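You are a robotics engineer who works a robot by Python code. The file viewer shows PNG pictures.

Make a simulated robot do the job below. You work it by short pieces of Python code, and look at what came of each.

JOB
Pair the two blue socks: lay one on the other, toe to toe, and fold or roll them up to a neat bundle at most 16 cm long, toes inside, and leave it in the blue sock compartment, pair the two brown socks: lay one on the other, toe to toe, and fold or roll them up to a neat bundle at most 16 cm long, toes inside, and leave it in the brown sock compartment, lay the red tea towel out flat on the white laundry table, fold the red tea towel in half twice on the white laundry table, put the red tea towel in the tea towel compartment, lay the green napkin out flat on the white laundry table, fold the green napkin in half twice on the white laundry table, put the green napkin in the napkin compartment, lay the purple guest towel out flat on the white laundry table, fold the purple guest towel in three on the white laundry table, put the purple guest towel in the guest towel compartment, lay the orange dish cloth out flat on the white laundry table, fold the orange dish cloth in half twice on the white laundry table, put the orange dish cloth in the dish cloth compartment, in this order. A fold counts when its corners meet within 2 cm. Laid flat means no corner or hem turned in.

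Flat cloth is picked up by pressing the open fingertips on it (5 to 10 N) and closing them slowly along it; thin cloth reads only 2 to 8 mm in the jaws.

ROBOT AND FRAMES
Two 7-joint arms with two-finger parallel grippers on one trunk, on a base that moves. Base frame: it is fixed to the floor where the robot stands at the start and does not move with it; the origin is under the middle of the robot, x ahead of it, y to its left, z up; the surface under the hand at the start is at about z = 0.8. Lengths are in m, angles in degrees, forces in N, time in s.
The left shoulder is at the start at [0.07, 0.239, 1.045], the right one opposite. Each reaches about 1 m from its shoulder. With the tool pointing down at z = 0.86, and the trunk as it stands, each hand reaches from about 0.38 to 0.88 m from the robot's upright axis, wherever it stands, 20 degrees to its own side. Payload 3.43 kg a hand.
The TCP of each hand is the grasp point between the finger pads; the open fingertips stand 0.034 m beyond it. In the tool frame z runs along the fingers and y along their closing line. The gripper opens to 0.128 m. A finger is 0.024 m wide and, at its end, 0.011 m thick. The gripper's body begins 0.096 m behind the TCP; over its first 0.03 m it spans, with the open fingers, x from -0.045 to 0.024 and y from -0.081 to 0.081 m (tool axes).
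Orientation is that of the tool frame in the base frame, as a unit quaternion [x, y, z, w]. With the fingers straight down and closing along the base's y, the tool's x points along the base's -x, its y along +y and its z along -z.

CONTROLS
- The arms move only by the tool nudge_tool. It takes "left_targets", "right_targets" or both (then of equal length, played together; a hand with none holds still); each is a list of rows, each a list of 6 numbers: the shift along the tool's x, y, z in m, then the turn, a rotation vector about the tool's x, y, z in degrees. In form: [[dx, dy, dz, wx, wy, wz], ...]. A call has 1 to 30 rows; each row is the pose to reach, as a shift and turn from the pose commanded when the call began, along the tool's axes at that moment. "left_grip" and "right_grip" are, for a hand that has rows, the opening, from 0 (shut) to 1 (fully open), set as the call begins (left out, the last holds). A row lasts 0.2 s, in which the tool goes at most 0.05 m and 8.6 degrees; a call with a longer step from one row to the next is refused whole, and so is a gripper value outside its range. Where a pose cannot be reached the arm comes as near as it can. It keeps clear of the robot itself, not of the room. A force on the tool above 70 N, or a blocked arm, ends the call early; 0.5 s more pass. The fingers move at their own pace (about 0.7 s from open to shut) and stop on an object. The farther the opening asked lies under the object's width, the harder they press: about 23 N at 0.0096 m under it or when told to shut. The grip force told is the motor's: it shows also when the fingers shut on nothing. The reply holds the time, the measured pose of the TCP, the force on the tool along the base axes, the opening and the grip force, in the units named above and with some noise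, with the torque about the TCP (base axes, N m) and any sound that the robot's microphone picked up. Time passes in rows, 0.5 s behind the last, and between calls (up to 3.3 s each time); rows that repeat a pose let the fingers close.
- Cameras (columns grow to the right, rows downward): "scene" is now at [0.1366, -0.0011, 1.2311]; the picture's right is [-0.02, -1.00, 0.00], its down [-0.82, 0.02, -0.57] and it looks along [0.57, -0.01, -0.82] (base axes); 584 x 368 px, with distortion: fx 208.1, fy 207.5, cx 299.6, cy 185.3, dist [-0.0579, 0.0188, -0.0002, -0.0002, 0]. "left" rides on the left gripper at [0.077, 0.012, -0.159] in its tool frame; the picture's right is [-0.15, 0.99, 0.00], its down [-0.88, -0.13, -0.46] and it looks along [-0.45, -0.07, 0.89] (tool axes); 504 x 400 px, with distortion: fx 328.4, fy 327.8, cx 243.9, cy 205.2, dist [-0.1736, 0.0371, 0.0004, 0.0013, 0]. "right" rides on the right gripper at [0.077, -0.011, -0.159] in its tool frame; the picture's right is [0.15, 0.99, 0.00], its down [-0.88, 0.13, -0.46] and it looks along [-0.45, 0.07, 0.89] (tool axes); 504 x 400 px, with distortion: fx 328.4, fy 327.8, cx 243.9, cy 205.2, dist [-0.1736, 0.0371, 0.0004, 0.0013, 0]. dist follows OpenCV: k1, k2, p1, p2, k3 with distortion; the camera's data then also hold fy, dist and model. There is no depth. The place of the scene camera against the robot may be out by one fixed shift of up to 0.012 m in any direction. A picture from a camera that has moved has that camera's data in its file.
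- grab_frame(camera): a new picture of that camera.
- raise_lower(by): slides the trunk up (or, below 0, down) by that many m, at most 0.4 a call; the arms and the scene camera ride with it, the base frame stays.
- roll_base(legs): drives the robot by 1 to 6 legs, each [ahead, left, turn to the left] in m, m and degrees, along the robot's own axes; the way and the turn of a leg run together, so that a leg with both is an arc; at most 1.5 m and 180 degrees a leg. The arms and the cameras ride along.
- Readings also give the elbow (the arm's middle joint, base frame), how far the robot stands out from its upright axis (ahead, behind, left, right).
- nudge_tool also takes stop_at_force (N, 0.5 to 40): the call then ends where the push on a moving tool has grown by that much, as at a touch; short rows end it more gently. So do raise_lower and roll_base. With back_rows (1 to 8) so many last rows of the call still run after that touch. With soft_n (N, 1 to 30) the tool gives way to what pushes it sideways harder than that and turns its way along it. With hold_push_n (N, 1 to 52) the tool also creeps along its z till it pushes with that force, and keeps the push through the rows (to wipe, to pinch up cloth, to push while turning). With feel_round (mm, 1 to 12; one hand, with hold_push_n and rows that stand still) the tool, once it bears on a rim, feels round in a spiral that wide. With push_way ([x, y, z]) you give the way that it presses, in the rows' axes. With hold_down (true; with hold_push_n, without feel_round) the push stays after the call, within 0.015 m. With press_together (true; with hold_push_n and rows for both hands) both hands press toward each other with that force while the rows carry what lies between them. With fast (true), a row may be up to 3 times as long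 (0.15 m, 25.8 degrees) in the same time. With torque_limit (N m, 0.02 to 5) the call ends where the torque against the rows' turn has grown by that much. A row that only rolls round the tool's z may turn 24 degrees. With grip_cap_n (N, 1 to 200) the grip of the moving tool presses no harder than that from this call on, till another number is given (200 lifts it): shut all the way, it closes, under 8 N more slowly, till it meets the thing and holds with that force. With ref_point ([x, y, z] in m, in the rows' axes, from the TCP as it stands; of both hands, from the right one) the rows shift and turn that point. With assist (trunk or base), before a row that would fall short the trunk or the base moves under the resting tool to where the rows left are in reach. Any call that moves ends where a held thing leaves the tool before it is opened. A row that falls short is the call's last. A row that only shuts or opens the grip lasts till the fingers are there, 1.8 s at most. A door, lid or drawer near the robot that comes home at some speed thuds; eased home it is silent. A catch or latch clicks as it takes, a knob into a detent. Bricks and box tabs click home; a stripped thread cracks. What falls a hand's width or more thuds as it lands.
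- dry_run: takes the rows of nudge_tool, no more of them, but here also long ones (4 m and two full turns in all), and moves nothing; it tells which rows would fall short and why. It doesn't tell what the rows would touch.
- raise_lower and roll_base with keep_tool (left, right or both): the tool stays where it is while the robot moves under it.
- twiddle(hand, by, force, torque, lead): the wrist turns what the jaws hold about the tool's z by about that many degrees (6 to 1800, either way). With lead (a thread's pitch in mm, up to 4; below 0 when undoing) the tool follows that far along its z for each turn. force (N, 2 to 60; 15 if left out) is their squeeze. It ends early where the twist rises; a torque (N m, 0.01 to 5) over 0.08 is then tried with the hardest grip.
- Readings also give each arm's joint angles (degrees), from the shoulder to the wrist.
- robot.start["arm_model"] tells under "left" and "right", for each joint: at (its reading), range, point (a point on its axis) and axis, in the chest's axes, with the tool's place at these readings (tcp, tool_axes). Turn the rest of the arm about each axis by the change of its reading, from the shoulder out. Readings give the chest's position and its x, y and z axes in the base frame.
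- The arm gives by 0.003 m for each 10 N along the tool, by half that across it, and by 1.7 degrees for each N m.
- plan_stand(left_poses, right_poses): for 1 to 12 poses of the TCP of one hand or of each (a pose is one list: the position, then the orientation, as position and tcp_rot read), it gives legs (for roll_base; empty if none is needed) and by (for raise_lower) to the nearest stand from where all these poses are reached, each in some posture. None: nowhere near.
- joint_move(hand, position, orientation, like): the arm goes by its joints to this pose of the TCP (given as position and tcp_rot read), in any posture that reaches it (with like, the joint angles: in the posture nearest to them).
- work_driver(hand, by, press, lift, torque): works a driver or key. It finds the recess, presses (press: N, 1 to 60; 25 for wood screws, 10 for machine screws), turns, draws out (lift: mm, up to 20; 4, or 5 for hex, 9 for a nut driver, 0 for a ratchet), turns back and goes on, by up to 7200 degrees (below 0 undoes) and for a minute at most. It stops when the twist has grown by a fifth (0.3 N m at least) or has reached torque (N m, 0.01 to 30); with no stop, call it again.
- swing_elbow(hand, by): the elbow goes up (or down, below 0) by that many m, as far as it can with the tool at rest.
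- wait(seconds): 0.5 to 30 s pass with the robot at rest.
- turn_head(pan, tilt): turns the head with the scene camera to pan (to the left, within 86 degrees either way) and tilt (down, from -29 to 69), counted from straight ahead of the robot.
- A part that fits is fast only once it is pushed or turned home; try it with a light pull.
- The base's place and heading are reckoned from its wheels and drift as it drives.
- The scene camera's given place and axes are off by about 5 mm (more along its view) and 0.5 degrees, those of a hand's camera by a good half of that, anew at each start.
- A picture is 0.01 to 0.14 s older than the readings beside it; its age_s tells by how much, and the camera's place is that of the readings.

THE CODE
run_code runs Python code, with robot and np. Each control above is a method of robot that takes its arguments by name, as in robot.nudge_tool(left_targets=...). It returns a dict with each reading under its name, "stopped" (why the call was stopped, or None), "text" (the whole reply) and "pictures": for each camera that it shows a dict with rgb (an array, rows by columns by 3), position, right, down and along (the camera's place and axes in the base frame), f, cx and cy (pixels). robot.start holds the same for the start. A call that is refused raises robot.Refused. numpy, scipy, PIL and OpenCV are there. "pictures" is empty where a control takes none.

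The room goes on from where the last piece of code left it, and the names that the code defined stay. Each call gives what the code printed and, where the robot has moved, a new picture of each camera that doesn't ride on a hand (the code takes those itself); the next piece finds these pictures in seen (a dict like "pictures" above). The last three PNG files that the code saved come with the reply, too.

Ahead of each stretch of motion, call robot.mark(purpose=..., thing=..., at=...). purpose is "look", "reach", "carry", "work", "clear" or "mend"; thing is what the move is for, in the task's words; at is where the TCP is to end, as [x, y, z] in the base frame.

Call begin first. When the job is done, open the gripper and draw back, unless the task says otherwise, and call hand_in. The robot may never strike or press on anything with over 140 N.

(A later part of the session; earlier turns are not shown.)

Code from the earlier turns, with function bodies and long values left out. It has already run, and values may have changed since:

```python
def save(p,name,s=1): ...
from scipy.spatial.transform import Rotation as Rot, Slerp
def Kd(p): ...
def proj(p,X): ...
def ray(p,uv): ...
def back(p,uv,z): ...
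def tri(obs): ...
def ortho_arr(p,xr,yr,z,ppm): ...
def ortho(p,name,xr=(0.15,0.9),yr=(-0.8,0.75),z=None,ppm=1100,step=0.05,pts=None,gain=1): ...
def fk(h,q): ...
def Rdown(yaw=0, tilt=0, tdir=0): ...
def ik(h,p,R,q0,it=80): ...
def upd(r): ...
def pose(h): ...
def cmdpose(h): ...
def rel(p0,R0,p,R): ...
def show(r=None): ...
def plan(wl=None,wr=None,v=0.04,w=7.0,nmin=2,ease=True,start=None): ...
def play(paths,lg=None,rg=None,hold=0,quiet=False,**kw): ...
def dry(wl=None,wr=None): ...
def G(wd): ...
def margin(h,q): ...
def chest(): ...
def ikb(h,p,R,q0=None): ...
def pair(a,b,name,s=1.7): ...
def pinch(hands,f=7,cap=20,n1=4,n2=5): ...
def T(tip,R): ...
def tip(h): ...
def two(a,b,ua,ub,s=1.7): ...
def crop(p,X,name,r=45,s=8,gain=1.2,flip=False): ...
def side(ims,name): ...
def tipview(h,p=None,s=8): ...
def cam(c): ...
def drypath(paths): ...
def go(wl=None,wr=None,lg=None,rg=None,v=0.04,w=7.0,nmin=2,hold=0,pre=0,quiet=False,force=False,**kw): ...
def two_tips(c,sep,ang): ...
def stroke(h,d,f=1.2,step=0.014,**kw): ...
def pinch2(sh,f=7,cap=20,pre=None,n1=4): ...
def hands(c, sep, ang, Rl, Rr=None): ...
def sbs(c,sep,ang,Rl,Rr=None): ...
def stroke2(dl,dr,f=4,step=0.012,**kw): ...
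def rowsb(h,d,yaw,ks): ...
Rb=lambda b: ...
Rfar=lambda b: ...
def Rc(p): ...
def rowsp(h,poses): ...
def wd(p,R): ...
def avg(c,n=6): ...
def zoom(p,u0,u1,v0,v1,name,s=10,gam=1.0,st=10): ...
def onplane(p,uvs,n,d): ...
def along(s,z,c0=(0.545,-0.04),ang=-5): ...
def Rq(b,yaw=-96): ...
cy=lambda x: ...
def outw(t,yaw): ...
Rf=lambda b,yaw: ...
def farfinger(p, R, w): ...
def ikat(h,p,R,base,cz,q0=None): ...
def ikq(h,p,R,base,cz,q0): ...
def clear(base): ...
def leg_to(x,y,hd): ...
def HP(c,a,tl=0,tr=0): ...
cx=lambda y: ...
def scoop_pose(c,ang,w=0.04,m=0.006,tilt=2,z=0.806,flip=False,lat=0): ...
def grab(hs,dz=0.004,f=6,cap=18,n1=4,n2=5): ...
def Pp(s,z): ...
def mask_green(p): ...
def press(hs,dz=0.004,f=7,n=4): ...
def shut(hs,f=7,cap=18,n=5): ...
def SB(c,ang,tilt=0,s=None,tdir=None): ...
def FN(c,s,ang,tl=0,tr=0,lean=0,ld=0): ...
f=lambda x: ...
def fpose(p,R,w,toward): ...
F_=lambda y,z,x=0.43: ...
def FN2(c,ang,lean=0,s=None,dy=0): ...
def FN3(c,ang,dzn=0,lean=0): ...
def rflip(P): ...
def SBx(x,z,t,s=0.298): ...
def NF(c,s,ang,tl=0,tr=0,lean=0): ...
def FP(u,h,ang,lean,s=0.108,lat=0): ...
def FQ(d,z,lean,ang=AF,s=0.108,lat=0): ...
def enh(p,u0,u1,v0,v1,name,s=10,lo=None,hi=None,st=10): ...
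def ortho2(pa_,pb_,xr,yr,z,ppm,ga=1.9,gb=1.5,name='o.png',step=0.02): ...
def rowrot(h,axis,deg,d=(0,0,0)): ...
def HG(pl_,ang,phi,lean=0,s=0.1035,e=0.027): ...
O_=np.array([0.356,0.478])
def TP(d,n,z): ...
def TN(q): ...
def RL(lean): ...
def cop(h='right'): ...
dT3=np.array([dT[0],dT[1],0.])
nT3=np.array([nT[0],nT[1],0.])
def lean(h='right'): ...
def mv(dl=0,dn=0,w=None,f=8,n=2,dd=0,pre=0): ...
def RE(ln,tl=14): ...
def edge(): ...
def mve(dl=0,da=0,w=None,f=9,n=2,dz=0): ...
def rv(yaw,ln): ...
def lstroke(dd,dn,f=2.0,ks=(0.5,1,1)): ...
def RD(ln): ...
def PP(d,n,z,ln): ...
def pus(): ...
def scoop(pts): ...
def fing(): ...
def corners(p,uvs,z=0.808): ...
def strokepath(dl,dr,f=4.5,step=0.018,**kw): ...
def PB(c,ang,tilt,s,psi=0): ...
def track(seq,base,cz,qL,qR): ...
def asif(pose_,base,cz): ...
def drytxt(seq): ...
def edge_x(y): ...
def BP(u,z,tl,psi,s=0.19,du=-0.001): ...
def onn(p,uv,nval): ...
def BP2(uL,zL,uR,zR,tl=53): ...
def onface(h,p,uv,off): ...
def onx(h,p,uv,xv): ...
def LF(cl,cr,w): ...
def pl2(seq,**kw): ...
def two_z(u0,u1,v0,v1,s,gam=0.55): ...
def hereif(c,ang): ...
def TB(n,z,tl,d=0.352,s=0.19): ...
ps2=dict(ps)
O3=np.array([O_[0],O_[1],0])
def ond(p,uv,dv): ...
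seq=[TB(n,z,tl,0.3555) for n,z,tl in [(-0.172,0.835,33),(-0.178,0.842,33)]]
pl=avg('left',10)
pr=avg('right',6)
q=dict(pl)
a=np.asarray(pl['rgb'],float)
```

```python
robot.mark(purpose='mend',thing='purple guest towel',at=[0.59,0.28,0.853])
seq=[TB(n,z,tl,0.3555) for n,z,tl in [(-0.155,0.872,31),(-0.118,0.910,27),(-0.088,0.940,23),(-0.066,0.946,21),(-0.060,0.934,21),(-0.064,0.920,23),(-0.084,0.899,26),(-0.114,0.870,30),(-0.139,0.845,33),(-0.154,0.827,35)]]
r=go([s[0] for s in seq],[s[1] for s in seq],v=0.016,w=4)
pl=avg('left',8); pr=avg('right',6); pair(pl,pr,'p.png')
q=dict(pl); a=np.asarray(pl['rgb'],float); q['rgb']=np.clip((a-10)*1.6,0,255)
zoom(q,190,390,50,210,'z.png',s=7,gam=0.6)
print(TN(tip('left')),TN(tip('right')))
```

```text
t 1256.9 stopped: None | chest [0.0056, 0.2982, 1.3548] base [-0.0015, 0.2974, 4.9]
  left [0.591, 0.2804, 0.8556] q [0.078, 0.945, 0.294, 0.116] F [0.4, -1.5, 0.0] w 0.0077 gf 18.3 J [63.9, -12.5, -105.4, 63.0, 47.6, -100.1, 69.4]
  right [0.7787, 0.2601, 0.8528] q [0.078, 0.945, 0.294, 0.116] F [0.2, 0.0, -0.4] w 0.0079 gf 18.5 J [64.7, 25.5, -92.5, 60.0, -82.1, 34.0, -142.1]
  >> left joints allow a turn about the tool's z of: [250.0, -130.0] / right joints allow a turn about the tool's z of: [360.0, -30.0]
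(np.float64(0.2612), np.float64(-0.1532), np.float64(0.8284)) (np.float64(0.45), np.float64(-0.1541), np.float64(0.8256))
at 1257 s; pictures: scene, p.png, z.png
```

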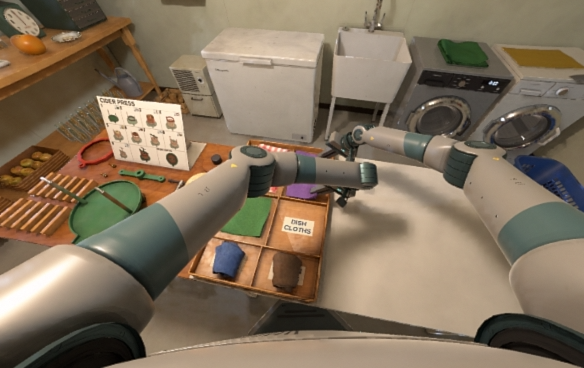

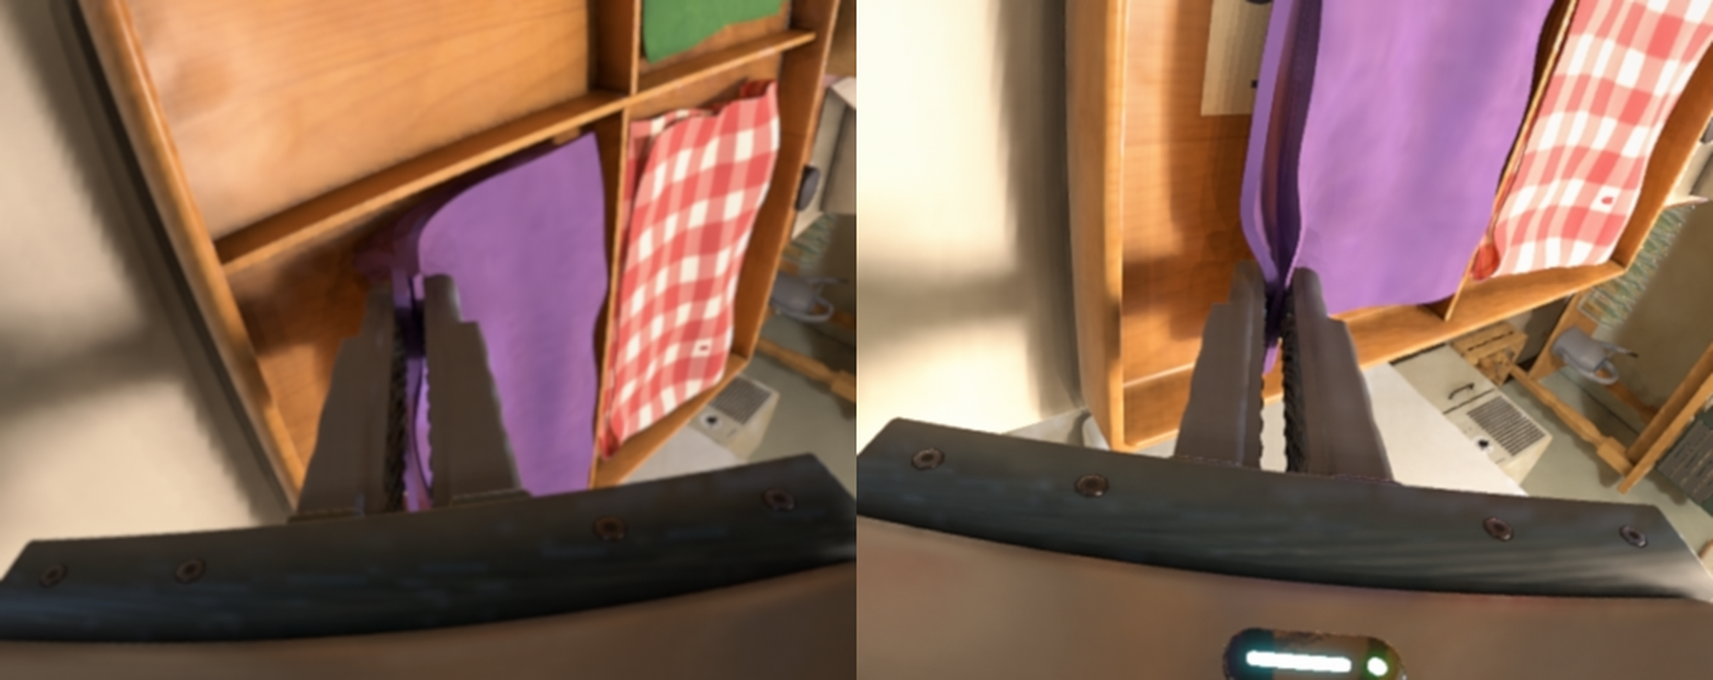

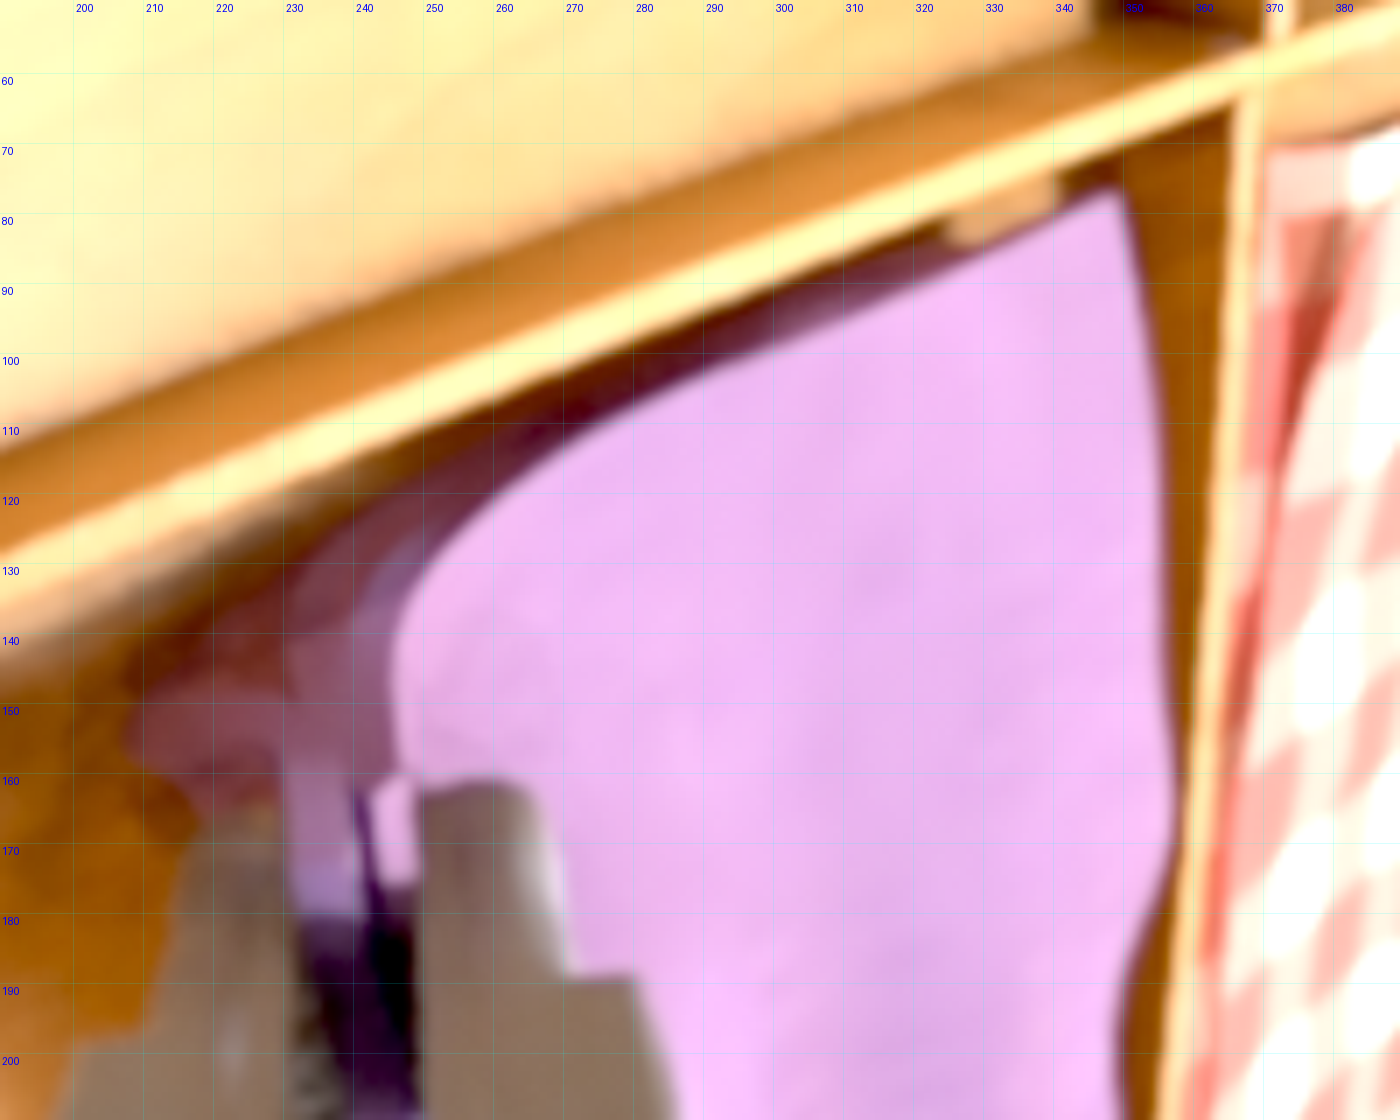

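```python
robot.mark(purpose='carry',thing='purple guest towel',at=[0.59,0.273,0.856])
seq=[TB(n,z,35,0.3555) for n,z in [(-0.158,0.828),(-0.161,0.829)]]
r=pl2(seq,quiet=True)
robot.mark(purpose='clear',thing='purple guest towel',at=[0.585,0.27,0.97])
s=TB(-0.1555,0.833,35,0.3555)
r=pl2([s,s],lg=G(0.026),rg=G(0.026),quiet=True)
seq=[TB(n,z,tl,0.3555) for n,z,tl in [(-0.166,0.848,35),(-0.180,0.870,34),(-0.175,0.91,22),(-0.15,0.945,5)]]
r=go([s[0] for s in seq],[s[1] for s in seq],v=0.02,w=5)
pl=avg('left',8); pr=avg('right',8); pair(pl,pr,'p.png')
ortho2(pl,pr,(0.54,0.86),(0.2,0.46),0.82,3000,1.5,1.2)
print(TN(tip('left')),TN(tip('right')))
```

```text
t 1261.0 stopped: None | chest [0.0051, 0.2988, 1.3536] base [-0.0015, 0.2974, 4.9]
  left [0.5927, 0.3007, 0.9787] q [0.056, 0.992, 0.04, 0.106] F [-0.4, -0.1, -0.5] w 0.0259 gf 0.1 J [70.2, 8.2, -86.5, 94.1, 57.4, -93.3, 72.5]
  right [0.7819, 0.2803, 0.9786] q [0.057, 0.992, 0.04, 0.107] F [0.0, 0.2, -1.1] w 0.0256 gf 0.0 J [85.9, 15.8, -106.9, 65.9, -95.5, 61.8, -114.4]
  >> left joints allow a turn about the tool's z of: [250.0, -120.0] / right joints allow a turn about the tool's z of: [290.0, -50.0]
(np.float64(0.2607), np.float64(-0.1489), np.float64(0.9456)) (np.float64(0.4511), np.float64(-0.1498), np.float64(0.9455))
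at 1261 s; pictures: scene, p.png, o.png
```

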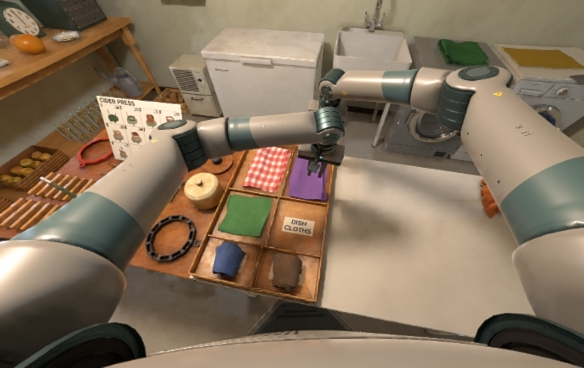

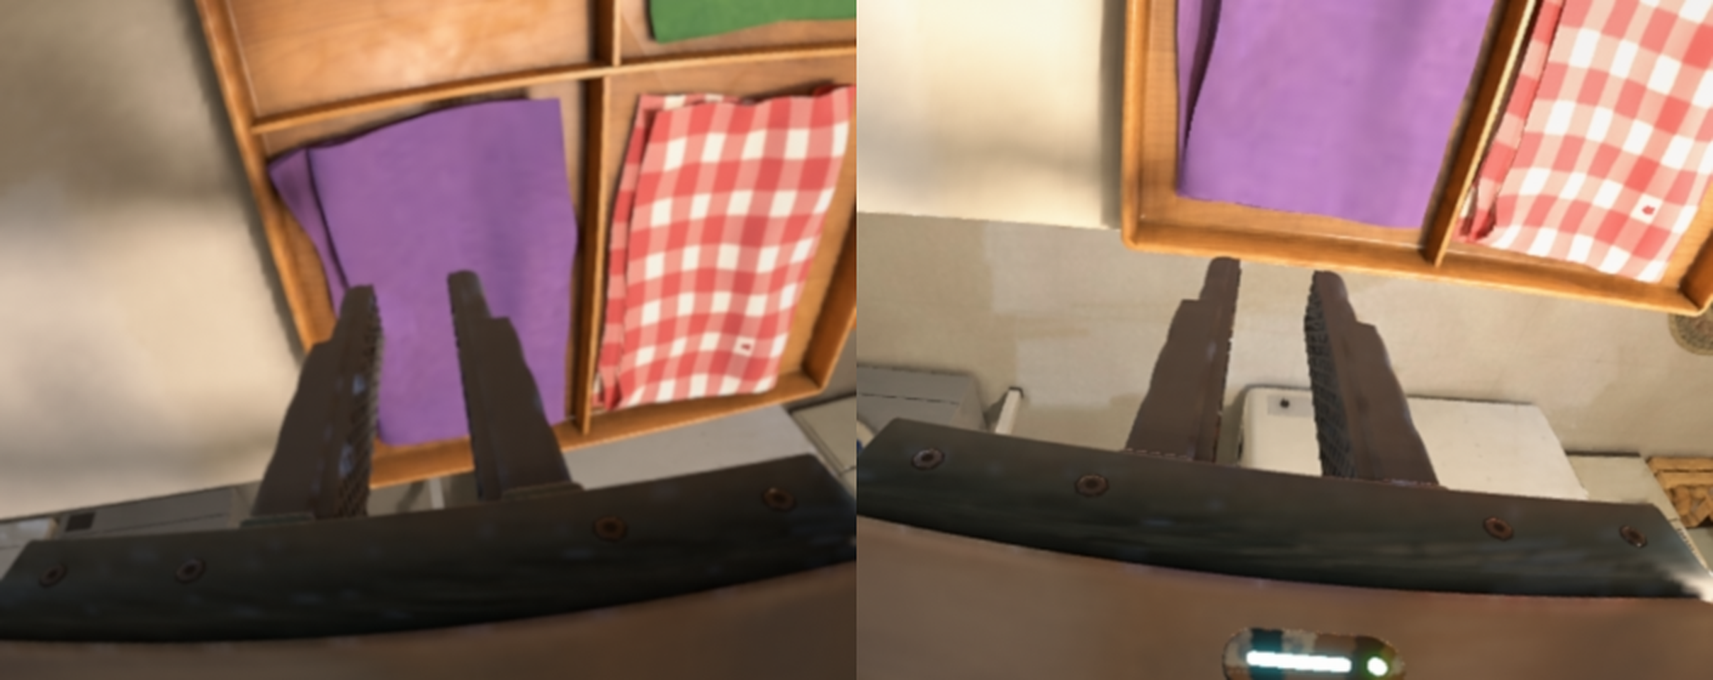

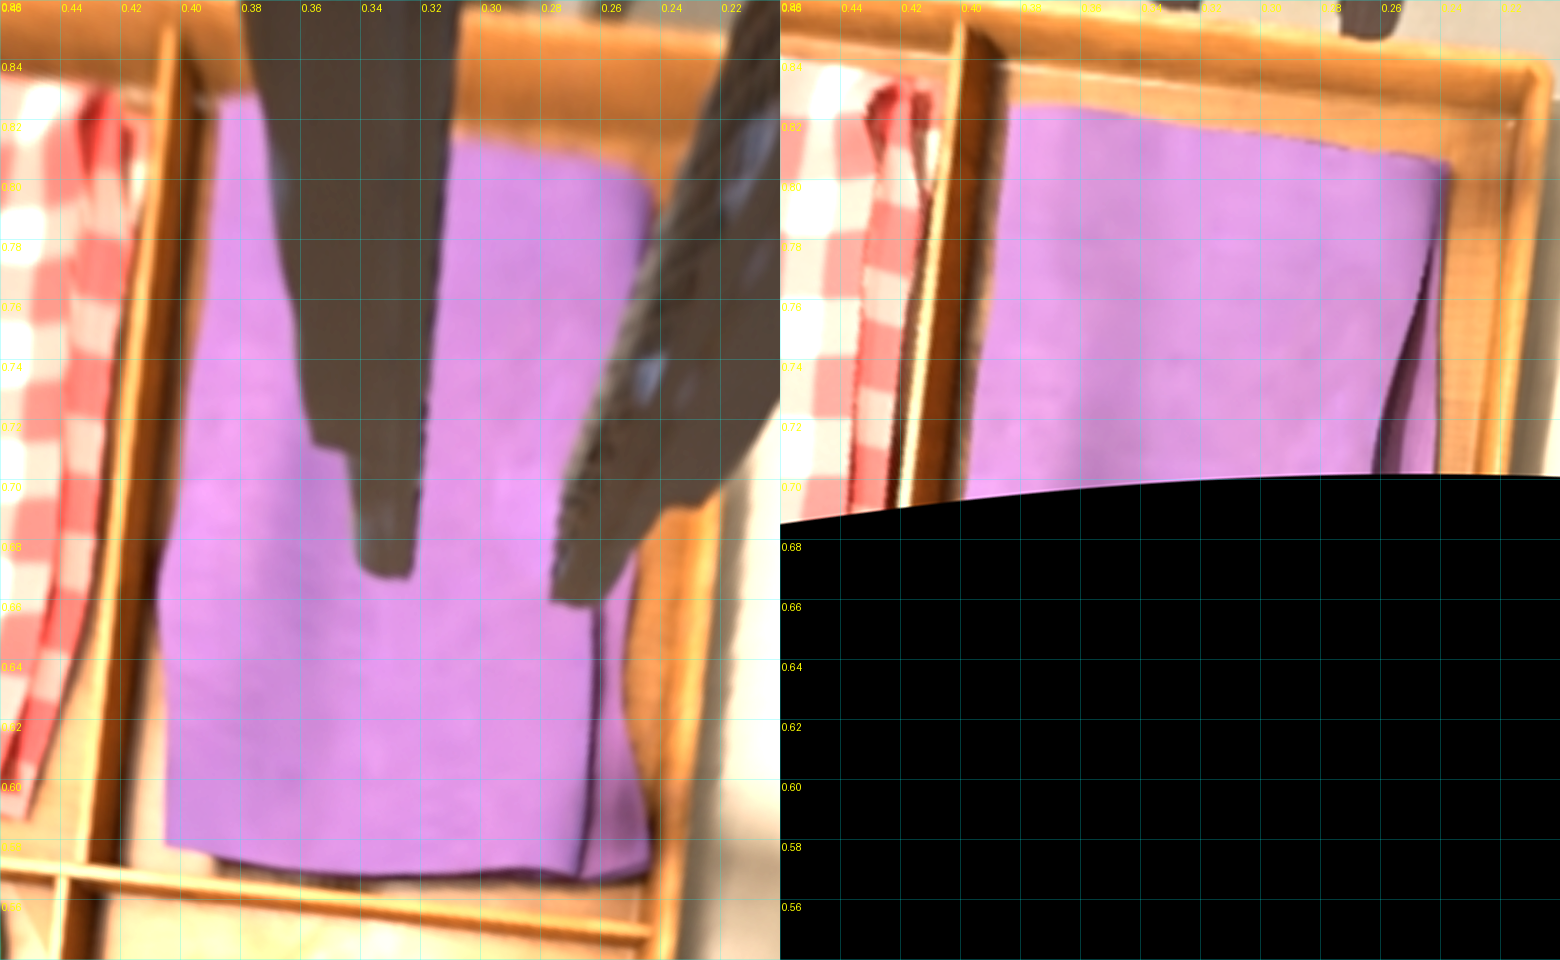

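```python
pl=avg('left',12); ps=avg('scene',10)
zoom(pl,145,350,35,150,'z.png',s=8,gam=0.6)
zoom(ps,275,340,145,210,'z3.png',s=16,gam=0.7)
print(TN(pl['position']))
for z in (0.81,0.82,0.83): print(z,[TN(x) for x in back(pl,[(158,97),(181,87),(329,58)],z)])
```

```text
(np.float64(0.1465), np.float64(-0.1533), np.float64(1.1193))
0.81 [(np.float64(0.24), np.float64(-0.2114), np.float64(0.81)), (np.float64(0.2352), np.float64(-0.1878), np.float64(0.81)), (np.float64(0.2319), np.float64(-0.0455), np.float64(0.81))]
0.82 [(np.float64(0.237), np.float64(-0.2095), np.float64(0.82)), (np.float64(0.2323), np.float64(-0.1867), np.float64(0.82)), (np.float64(0.2291), np.float64(-0.049), np.float64(0.82))]
0.83 [(np.float64(0.2339), np.float64(-0.2076), np.float64(0.83)), (np.float64(0.2294), np.float64(-0.1856), np.float64(0.83)), (np.float64(0.2264), np.float64(-0.0525), np.float64(0.83))]
at 1261 s; pictures: z.png, z3.png
```

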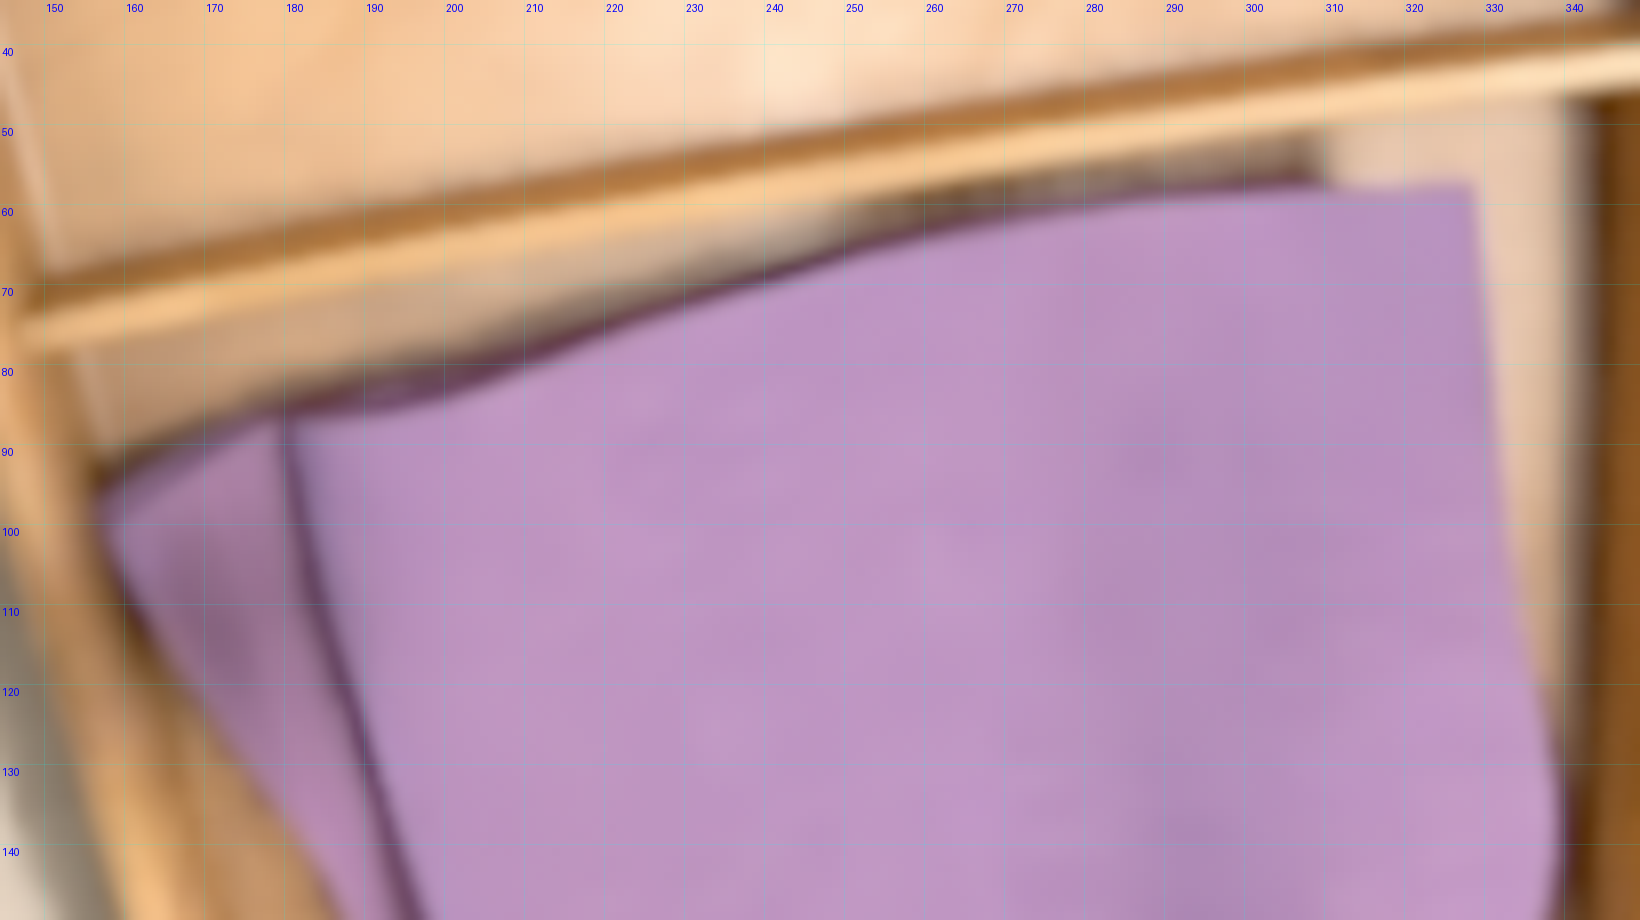

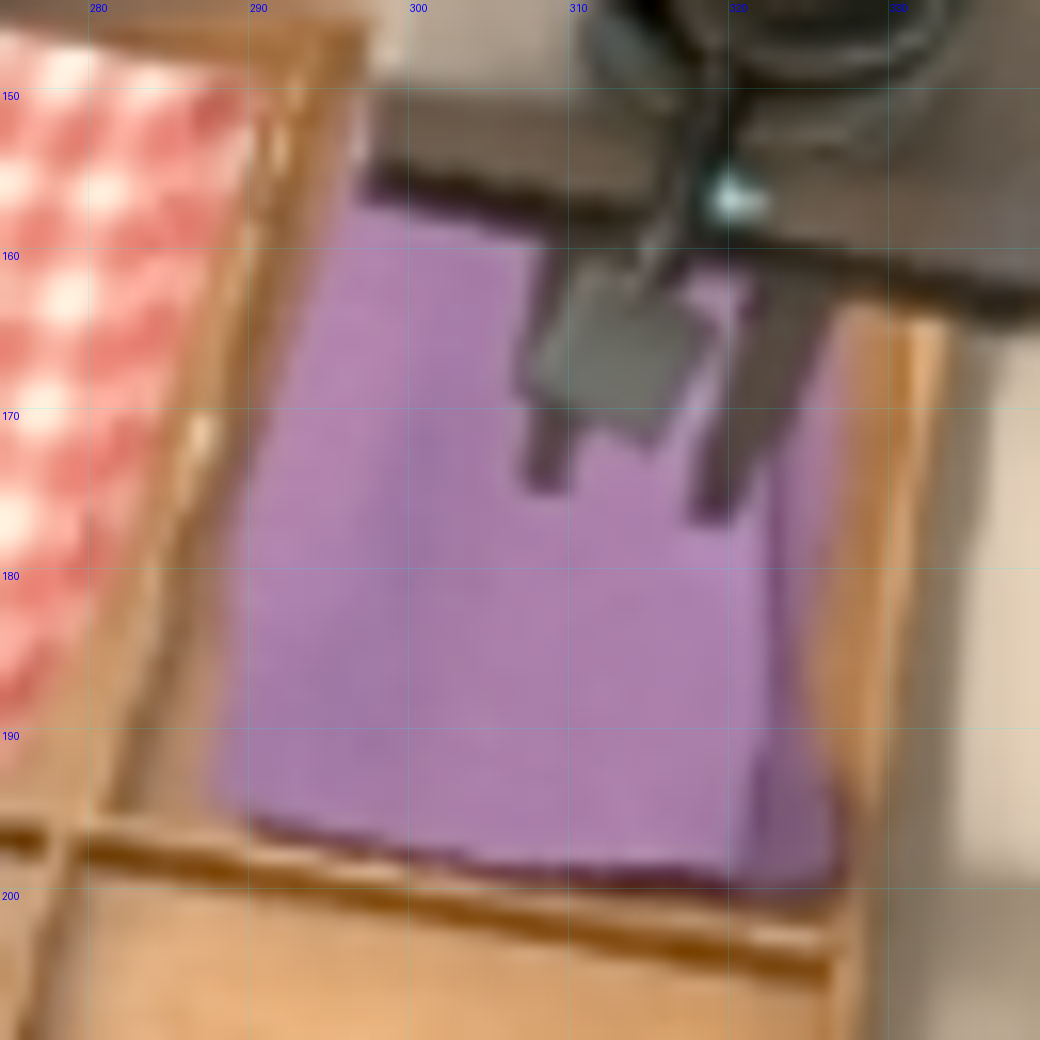

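```python
pr=avg('right',12)
zoom(pr,170,360,60,170,'z2.png',s=8,gam=0.8)
zoom(pl,200,360,200,290,'z.png',s=8,gam=0.7)
enh(pl,145,360,35,280,'z3.png',s=5,lo=95,hi=165)
print(TN(pr['position']))
```

```text
(np.float64(0.335), np.float64(-0.1769), np.float64(1.1173))
at 1261 s; pictures: z2.png, z.png, z3.png
```

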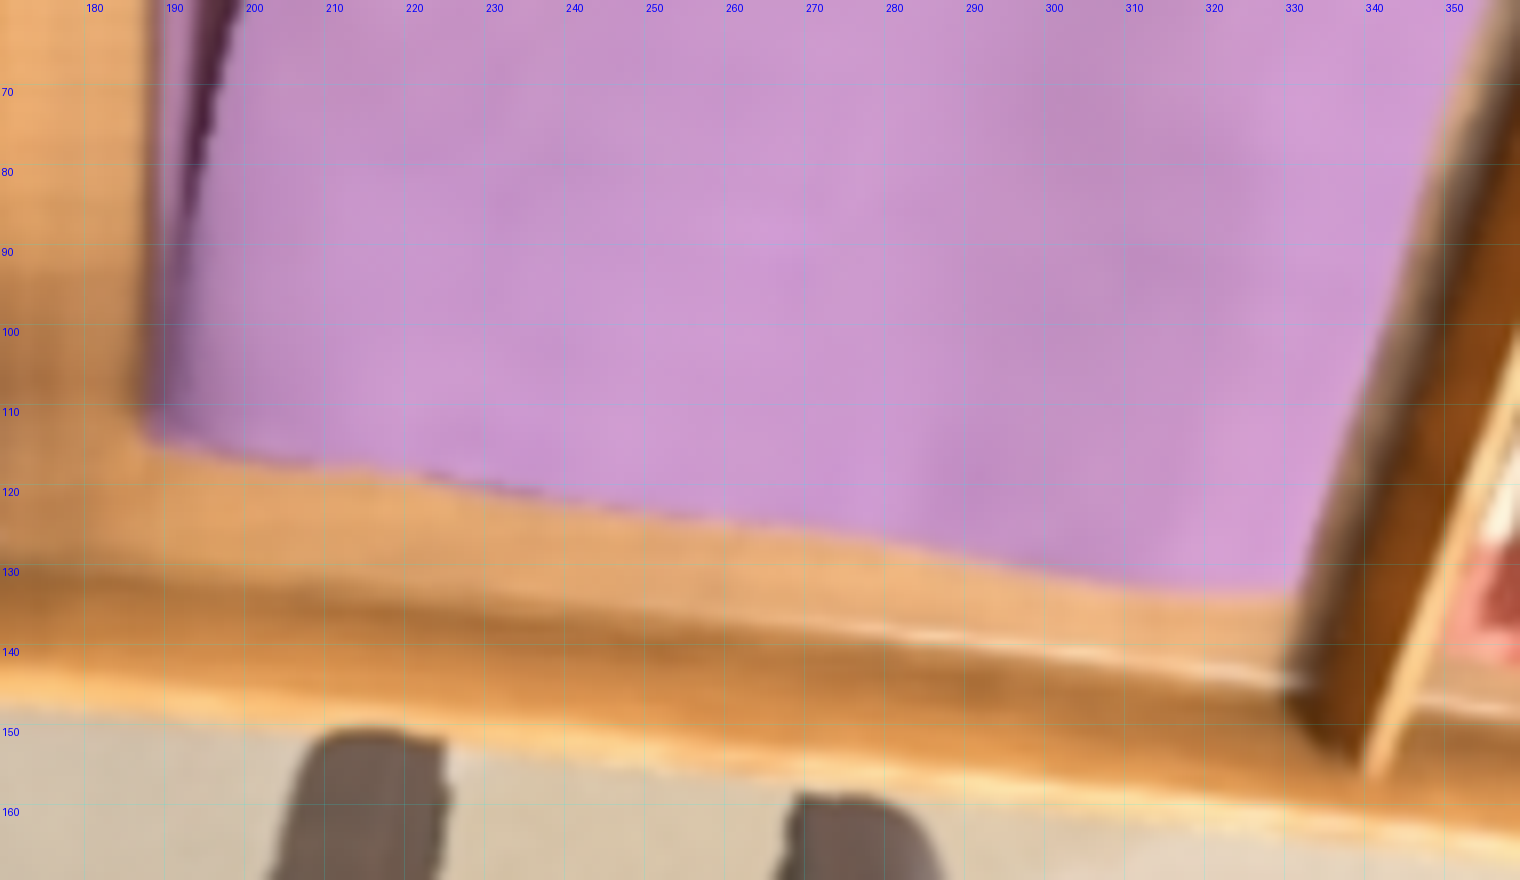

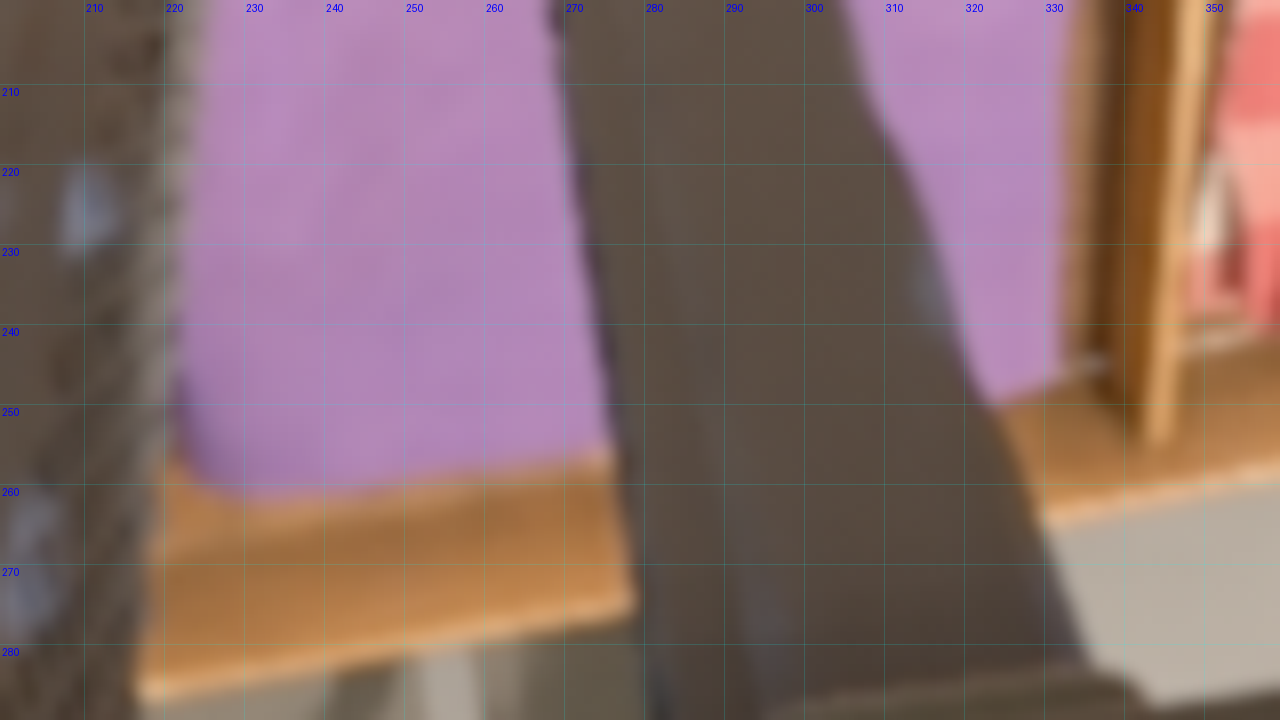

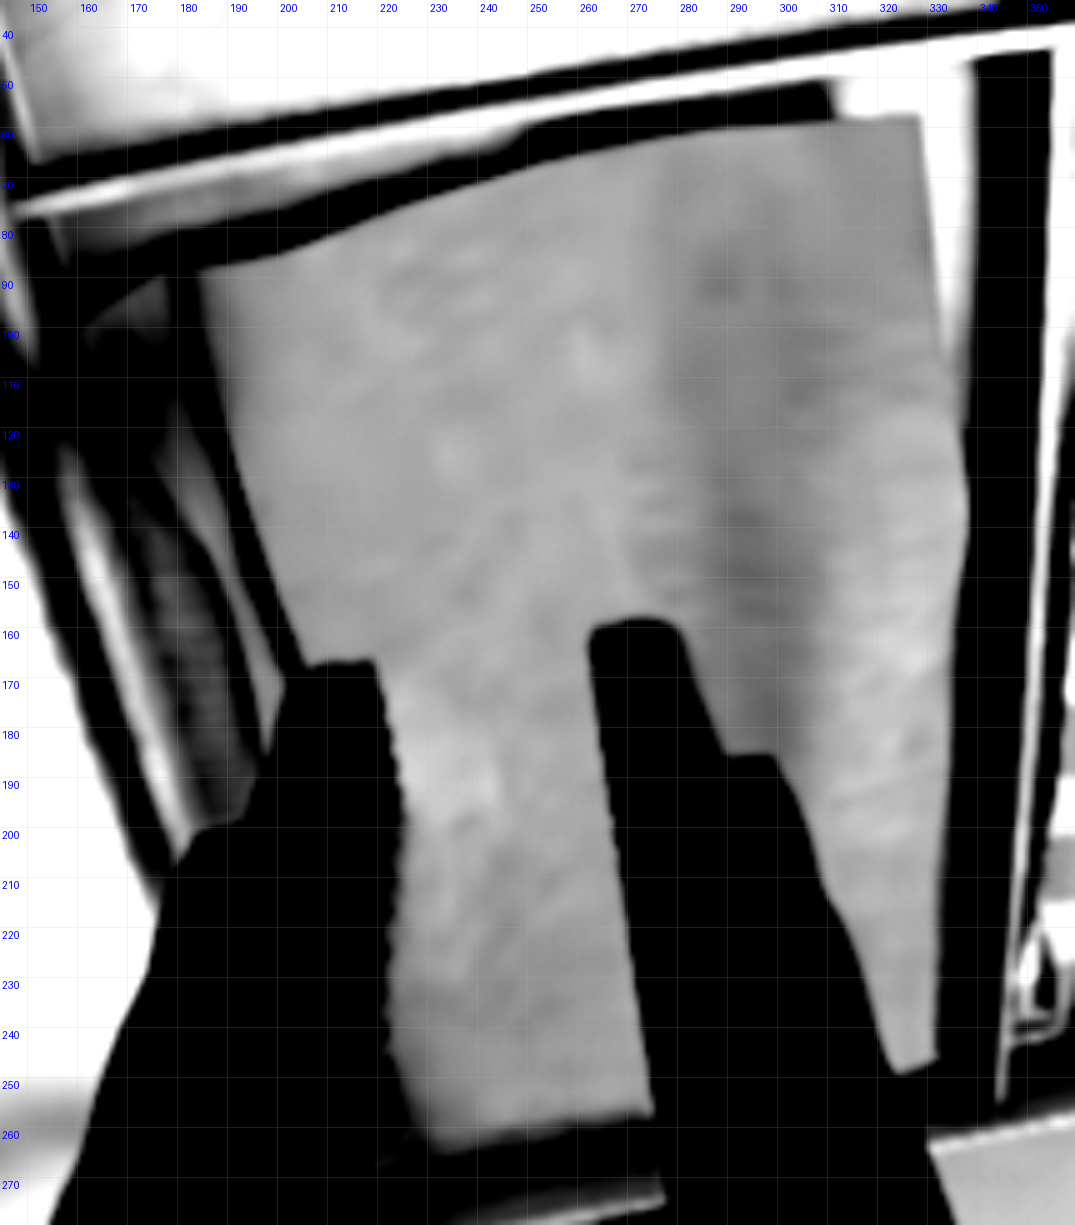

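```python
for n,a,b in [('divider end',(343.5,255),(340.5,156.5)),('floor corner',(337,244.5),(332.5,145)),('top corner',(331.8,246.5),(331.5,133.5)),('crease end',(223,258),(188,113))]:
    X,e=tri([(pl,a),(pr,b)]); print(n,TN(X),e)
print([TN(x) for x in back(pr,[(331.5,133.5),(310,132.5),(285,128),(188,113)],0.825)])
print([TN(x) for x in back(pl,[(275,62),(310,57),(295,150),(310,150),(339,140)],0.828)])
```

```text
divider end (np.float64(0.5058), np.float64(-0.0231), np.float64(0.8144)) [0.001, 0.001]
floor corner (np.float64(0.5037), np.float64(-0.0265), np.float64(0.7935)) [0.0017, 0.0017]
top corner (np.float64(0.4767), np.float64(-0.044), np.float64(0.8198)) [0.0015, 0.0015]
crease end (np.float64(0.4799), np.float64(-0.1932), np.float64(0.7998)) [0.0013, 0.0013]
[(np.float64(0.4738), np.float64(-0.048), np.float64(0.825)), (np.float64(0.4756), np.float64(-0.0707), np.float64(0.825)), (np.float64(0.4738), np.float64(-0.0973), np.float64(0.825)), (np.float64(0.4683), np.float64(-0.1931), np.float64(0.825))]
[(np.float64(0.2233), np.float64(-0.1009), np.float64(0.828)), (np.float64(0.2236), np.float64(-0.0693), np.float64(0.828)), (np.float64(0.3148), np.float64(-0.0885), np.float64(0.828)), (np.float64(0.3179), np.float64(-0.0727), np.float64(0.828)), (np.float64(0.3121), np.float64(-0.0415), np.float64(0.828))]
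at 1261 s; pictures: none, as the robot has not moved
```

```python
robot.mark(purpose='work',thing='purple guest towel: smooth the fold',at=[0.596,0.367,0.852])
RLv=Rdown(-5.9); RRv=Rdown(-5.9)@Rot.from_euler('y',-4,degrees=True).as_matrix()
nl=[(-0.085,0.885),(-0.064,0.848),(-0.071,0.834),(-0.080,0.825),(-0.086,0.820)]
nr=[(-0.085,0.885),(-0.066,0.848),(-0.068,0.834),(-0.071,0.825),(-0.073,0.820)]
wl=[T(TP(0.251,n,z),RLv) for n,z in nl]; wr=[T(TP(0.450,n,z),RRv) for n,z in nr]
print(drytxt(list(zip(wl,wr))))
r=go(wl[:2],wr[:2],lg=0,rg=0,v=0.025,grip_cap_n=15)
print(TN(tip('left')),TN(tip('right')))
pl=avg('left',6); pr=avg('right',6); pair(pl,pr,'p.png')
```

```text
right hand would fall short: row 2, 3, 4, 5 (row 2: the arm is stretched; short by 0.038 m and 0.0 degrees; the last pose is in reach with the trunk moved by -0.15 m; with assist the robot looks for a place from which the rows are in reach)
DRY(7 rows): right hand would fall short: row 5, 6, 7 (row 5: the arm is stretched; short by 0.01 m and 0.0 degrees; the last pose is in reach with the trunk moved by -0.1 m; with assist the robot looks for a place from which the rows are in reach)
Traceback (most recent call last):
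  File "code538", line 7, in <module>
    r=go(wl[:2],wr[:2],lg=0,rg=0,v=0.025,grip_cap_n=15)
  File "code81", line 11, in go
    if not drypath(pa) and not force: raise RuntimeError('path falls short; nothing moved')
                                      ^^^^^^^^^^^^^^^^^^^^^^^^^^^^^^^^^^^^^^^^^^^^^^^^^^^^^
RuntimeError: path falls short; nothing moved
at 1261 s; pictures: scene
```

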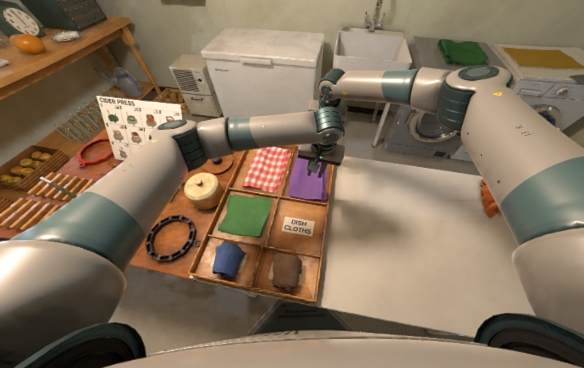

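```python
for psi,tl in [(-12,0),(-15,0),(-14,6),(-18,0)]:
    RRv=Rdown(-5.9,tl,84.1)@Rot.from_euler('y',psi,degrees=True).as_matrix()
    wr=[T(TP(0.456,n,z+0.003),RRv) for n,z in nr]
    print(psi,tl,drytxt(list(zip(wl,wr)))[:150])
```

```text
-12 0 every row is in reach
-15 0 every row is in reach
-14 6 every row is in reach
-18 0 every row is in reach
at 1261 s; pictures: scene
```

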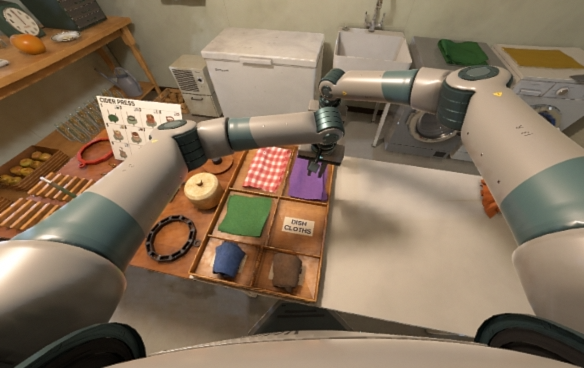

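```python
RRv=Rdown(-5.9)@Rot.from_euler('y',-13,degrees=True).as_matrix(); RLv=Rdown(-5.9)@Rot.from_euler('y',-5,degrees=True).as_matrix()
wl=[T(TP(0.253,n,z+0.001),RLv) for n,z in nl]; wr=[T(TP(0.458,n,z+0.0027),RRv) for n,z in nr]
r=go(wl[:2],wr[:2],lg=0,rg=0,v=0.025,grip_cap_n=15)
print(TN(tip('left')),TN(tip('right')))
pl=avg('left',6); pr=avg('right',6); pair(pl,pr,'p.png')
zoom(pl,60,300,70,200,'z.png',s=7,gam=0.6)
```

```text
t 1263.8 stopped: None | chest [0.0067, 0.2998, 1.3547] base [-0.0015, 0.2974, 4.9]
  left [0.5984, 0.3854, 0.8832] q [0.052, 0.998, -0.003, 0.04] F [-0.2, -0.8, 0.3] w 0.0 gf 0.7 J [63.0, 18.0, -86.2, 88.5, 60.1, -82.1, 60.0]
  right [0.7982, 0.3651, 0.8826] q [0.051, 0.992, -0.006, 0.115] F [0.1, 0.1, -0.1] w 0.0002 gf 0.0 J [75.2, -5.2, -108.0, 32.0, -95.5, 60.4, -125.3]
  >> left joints allow a turn about the tool's z of: [240.0, -160.0] / right joints allow a turn about the tool's z of: [300.0, -40.0]
(np.float64(0.2534), np.float64(-0.0672), np.float64(0.8493)) (np.float64(0.4593), np.float64(-0.0668), np.float64(0.8495))
at 1264 s; pictures: scene, p.png, z.png
```

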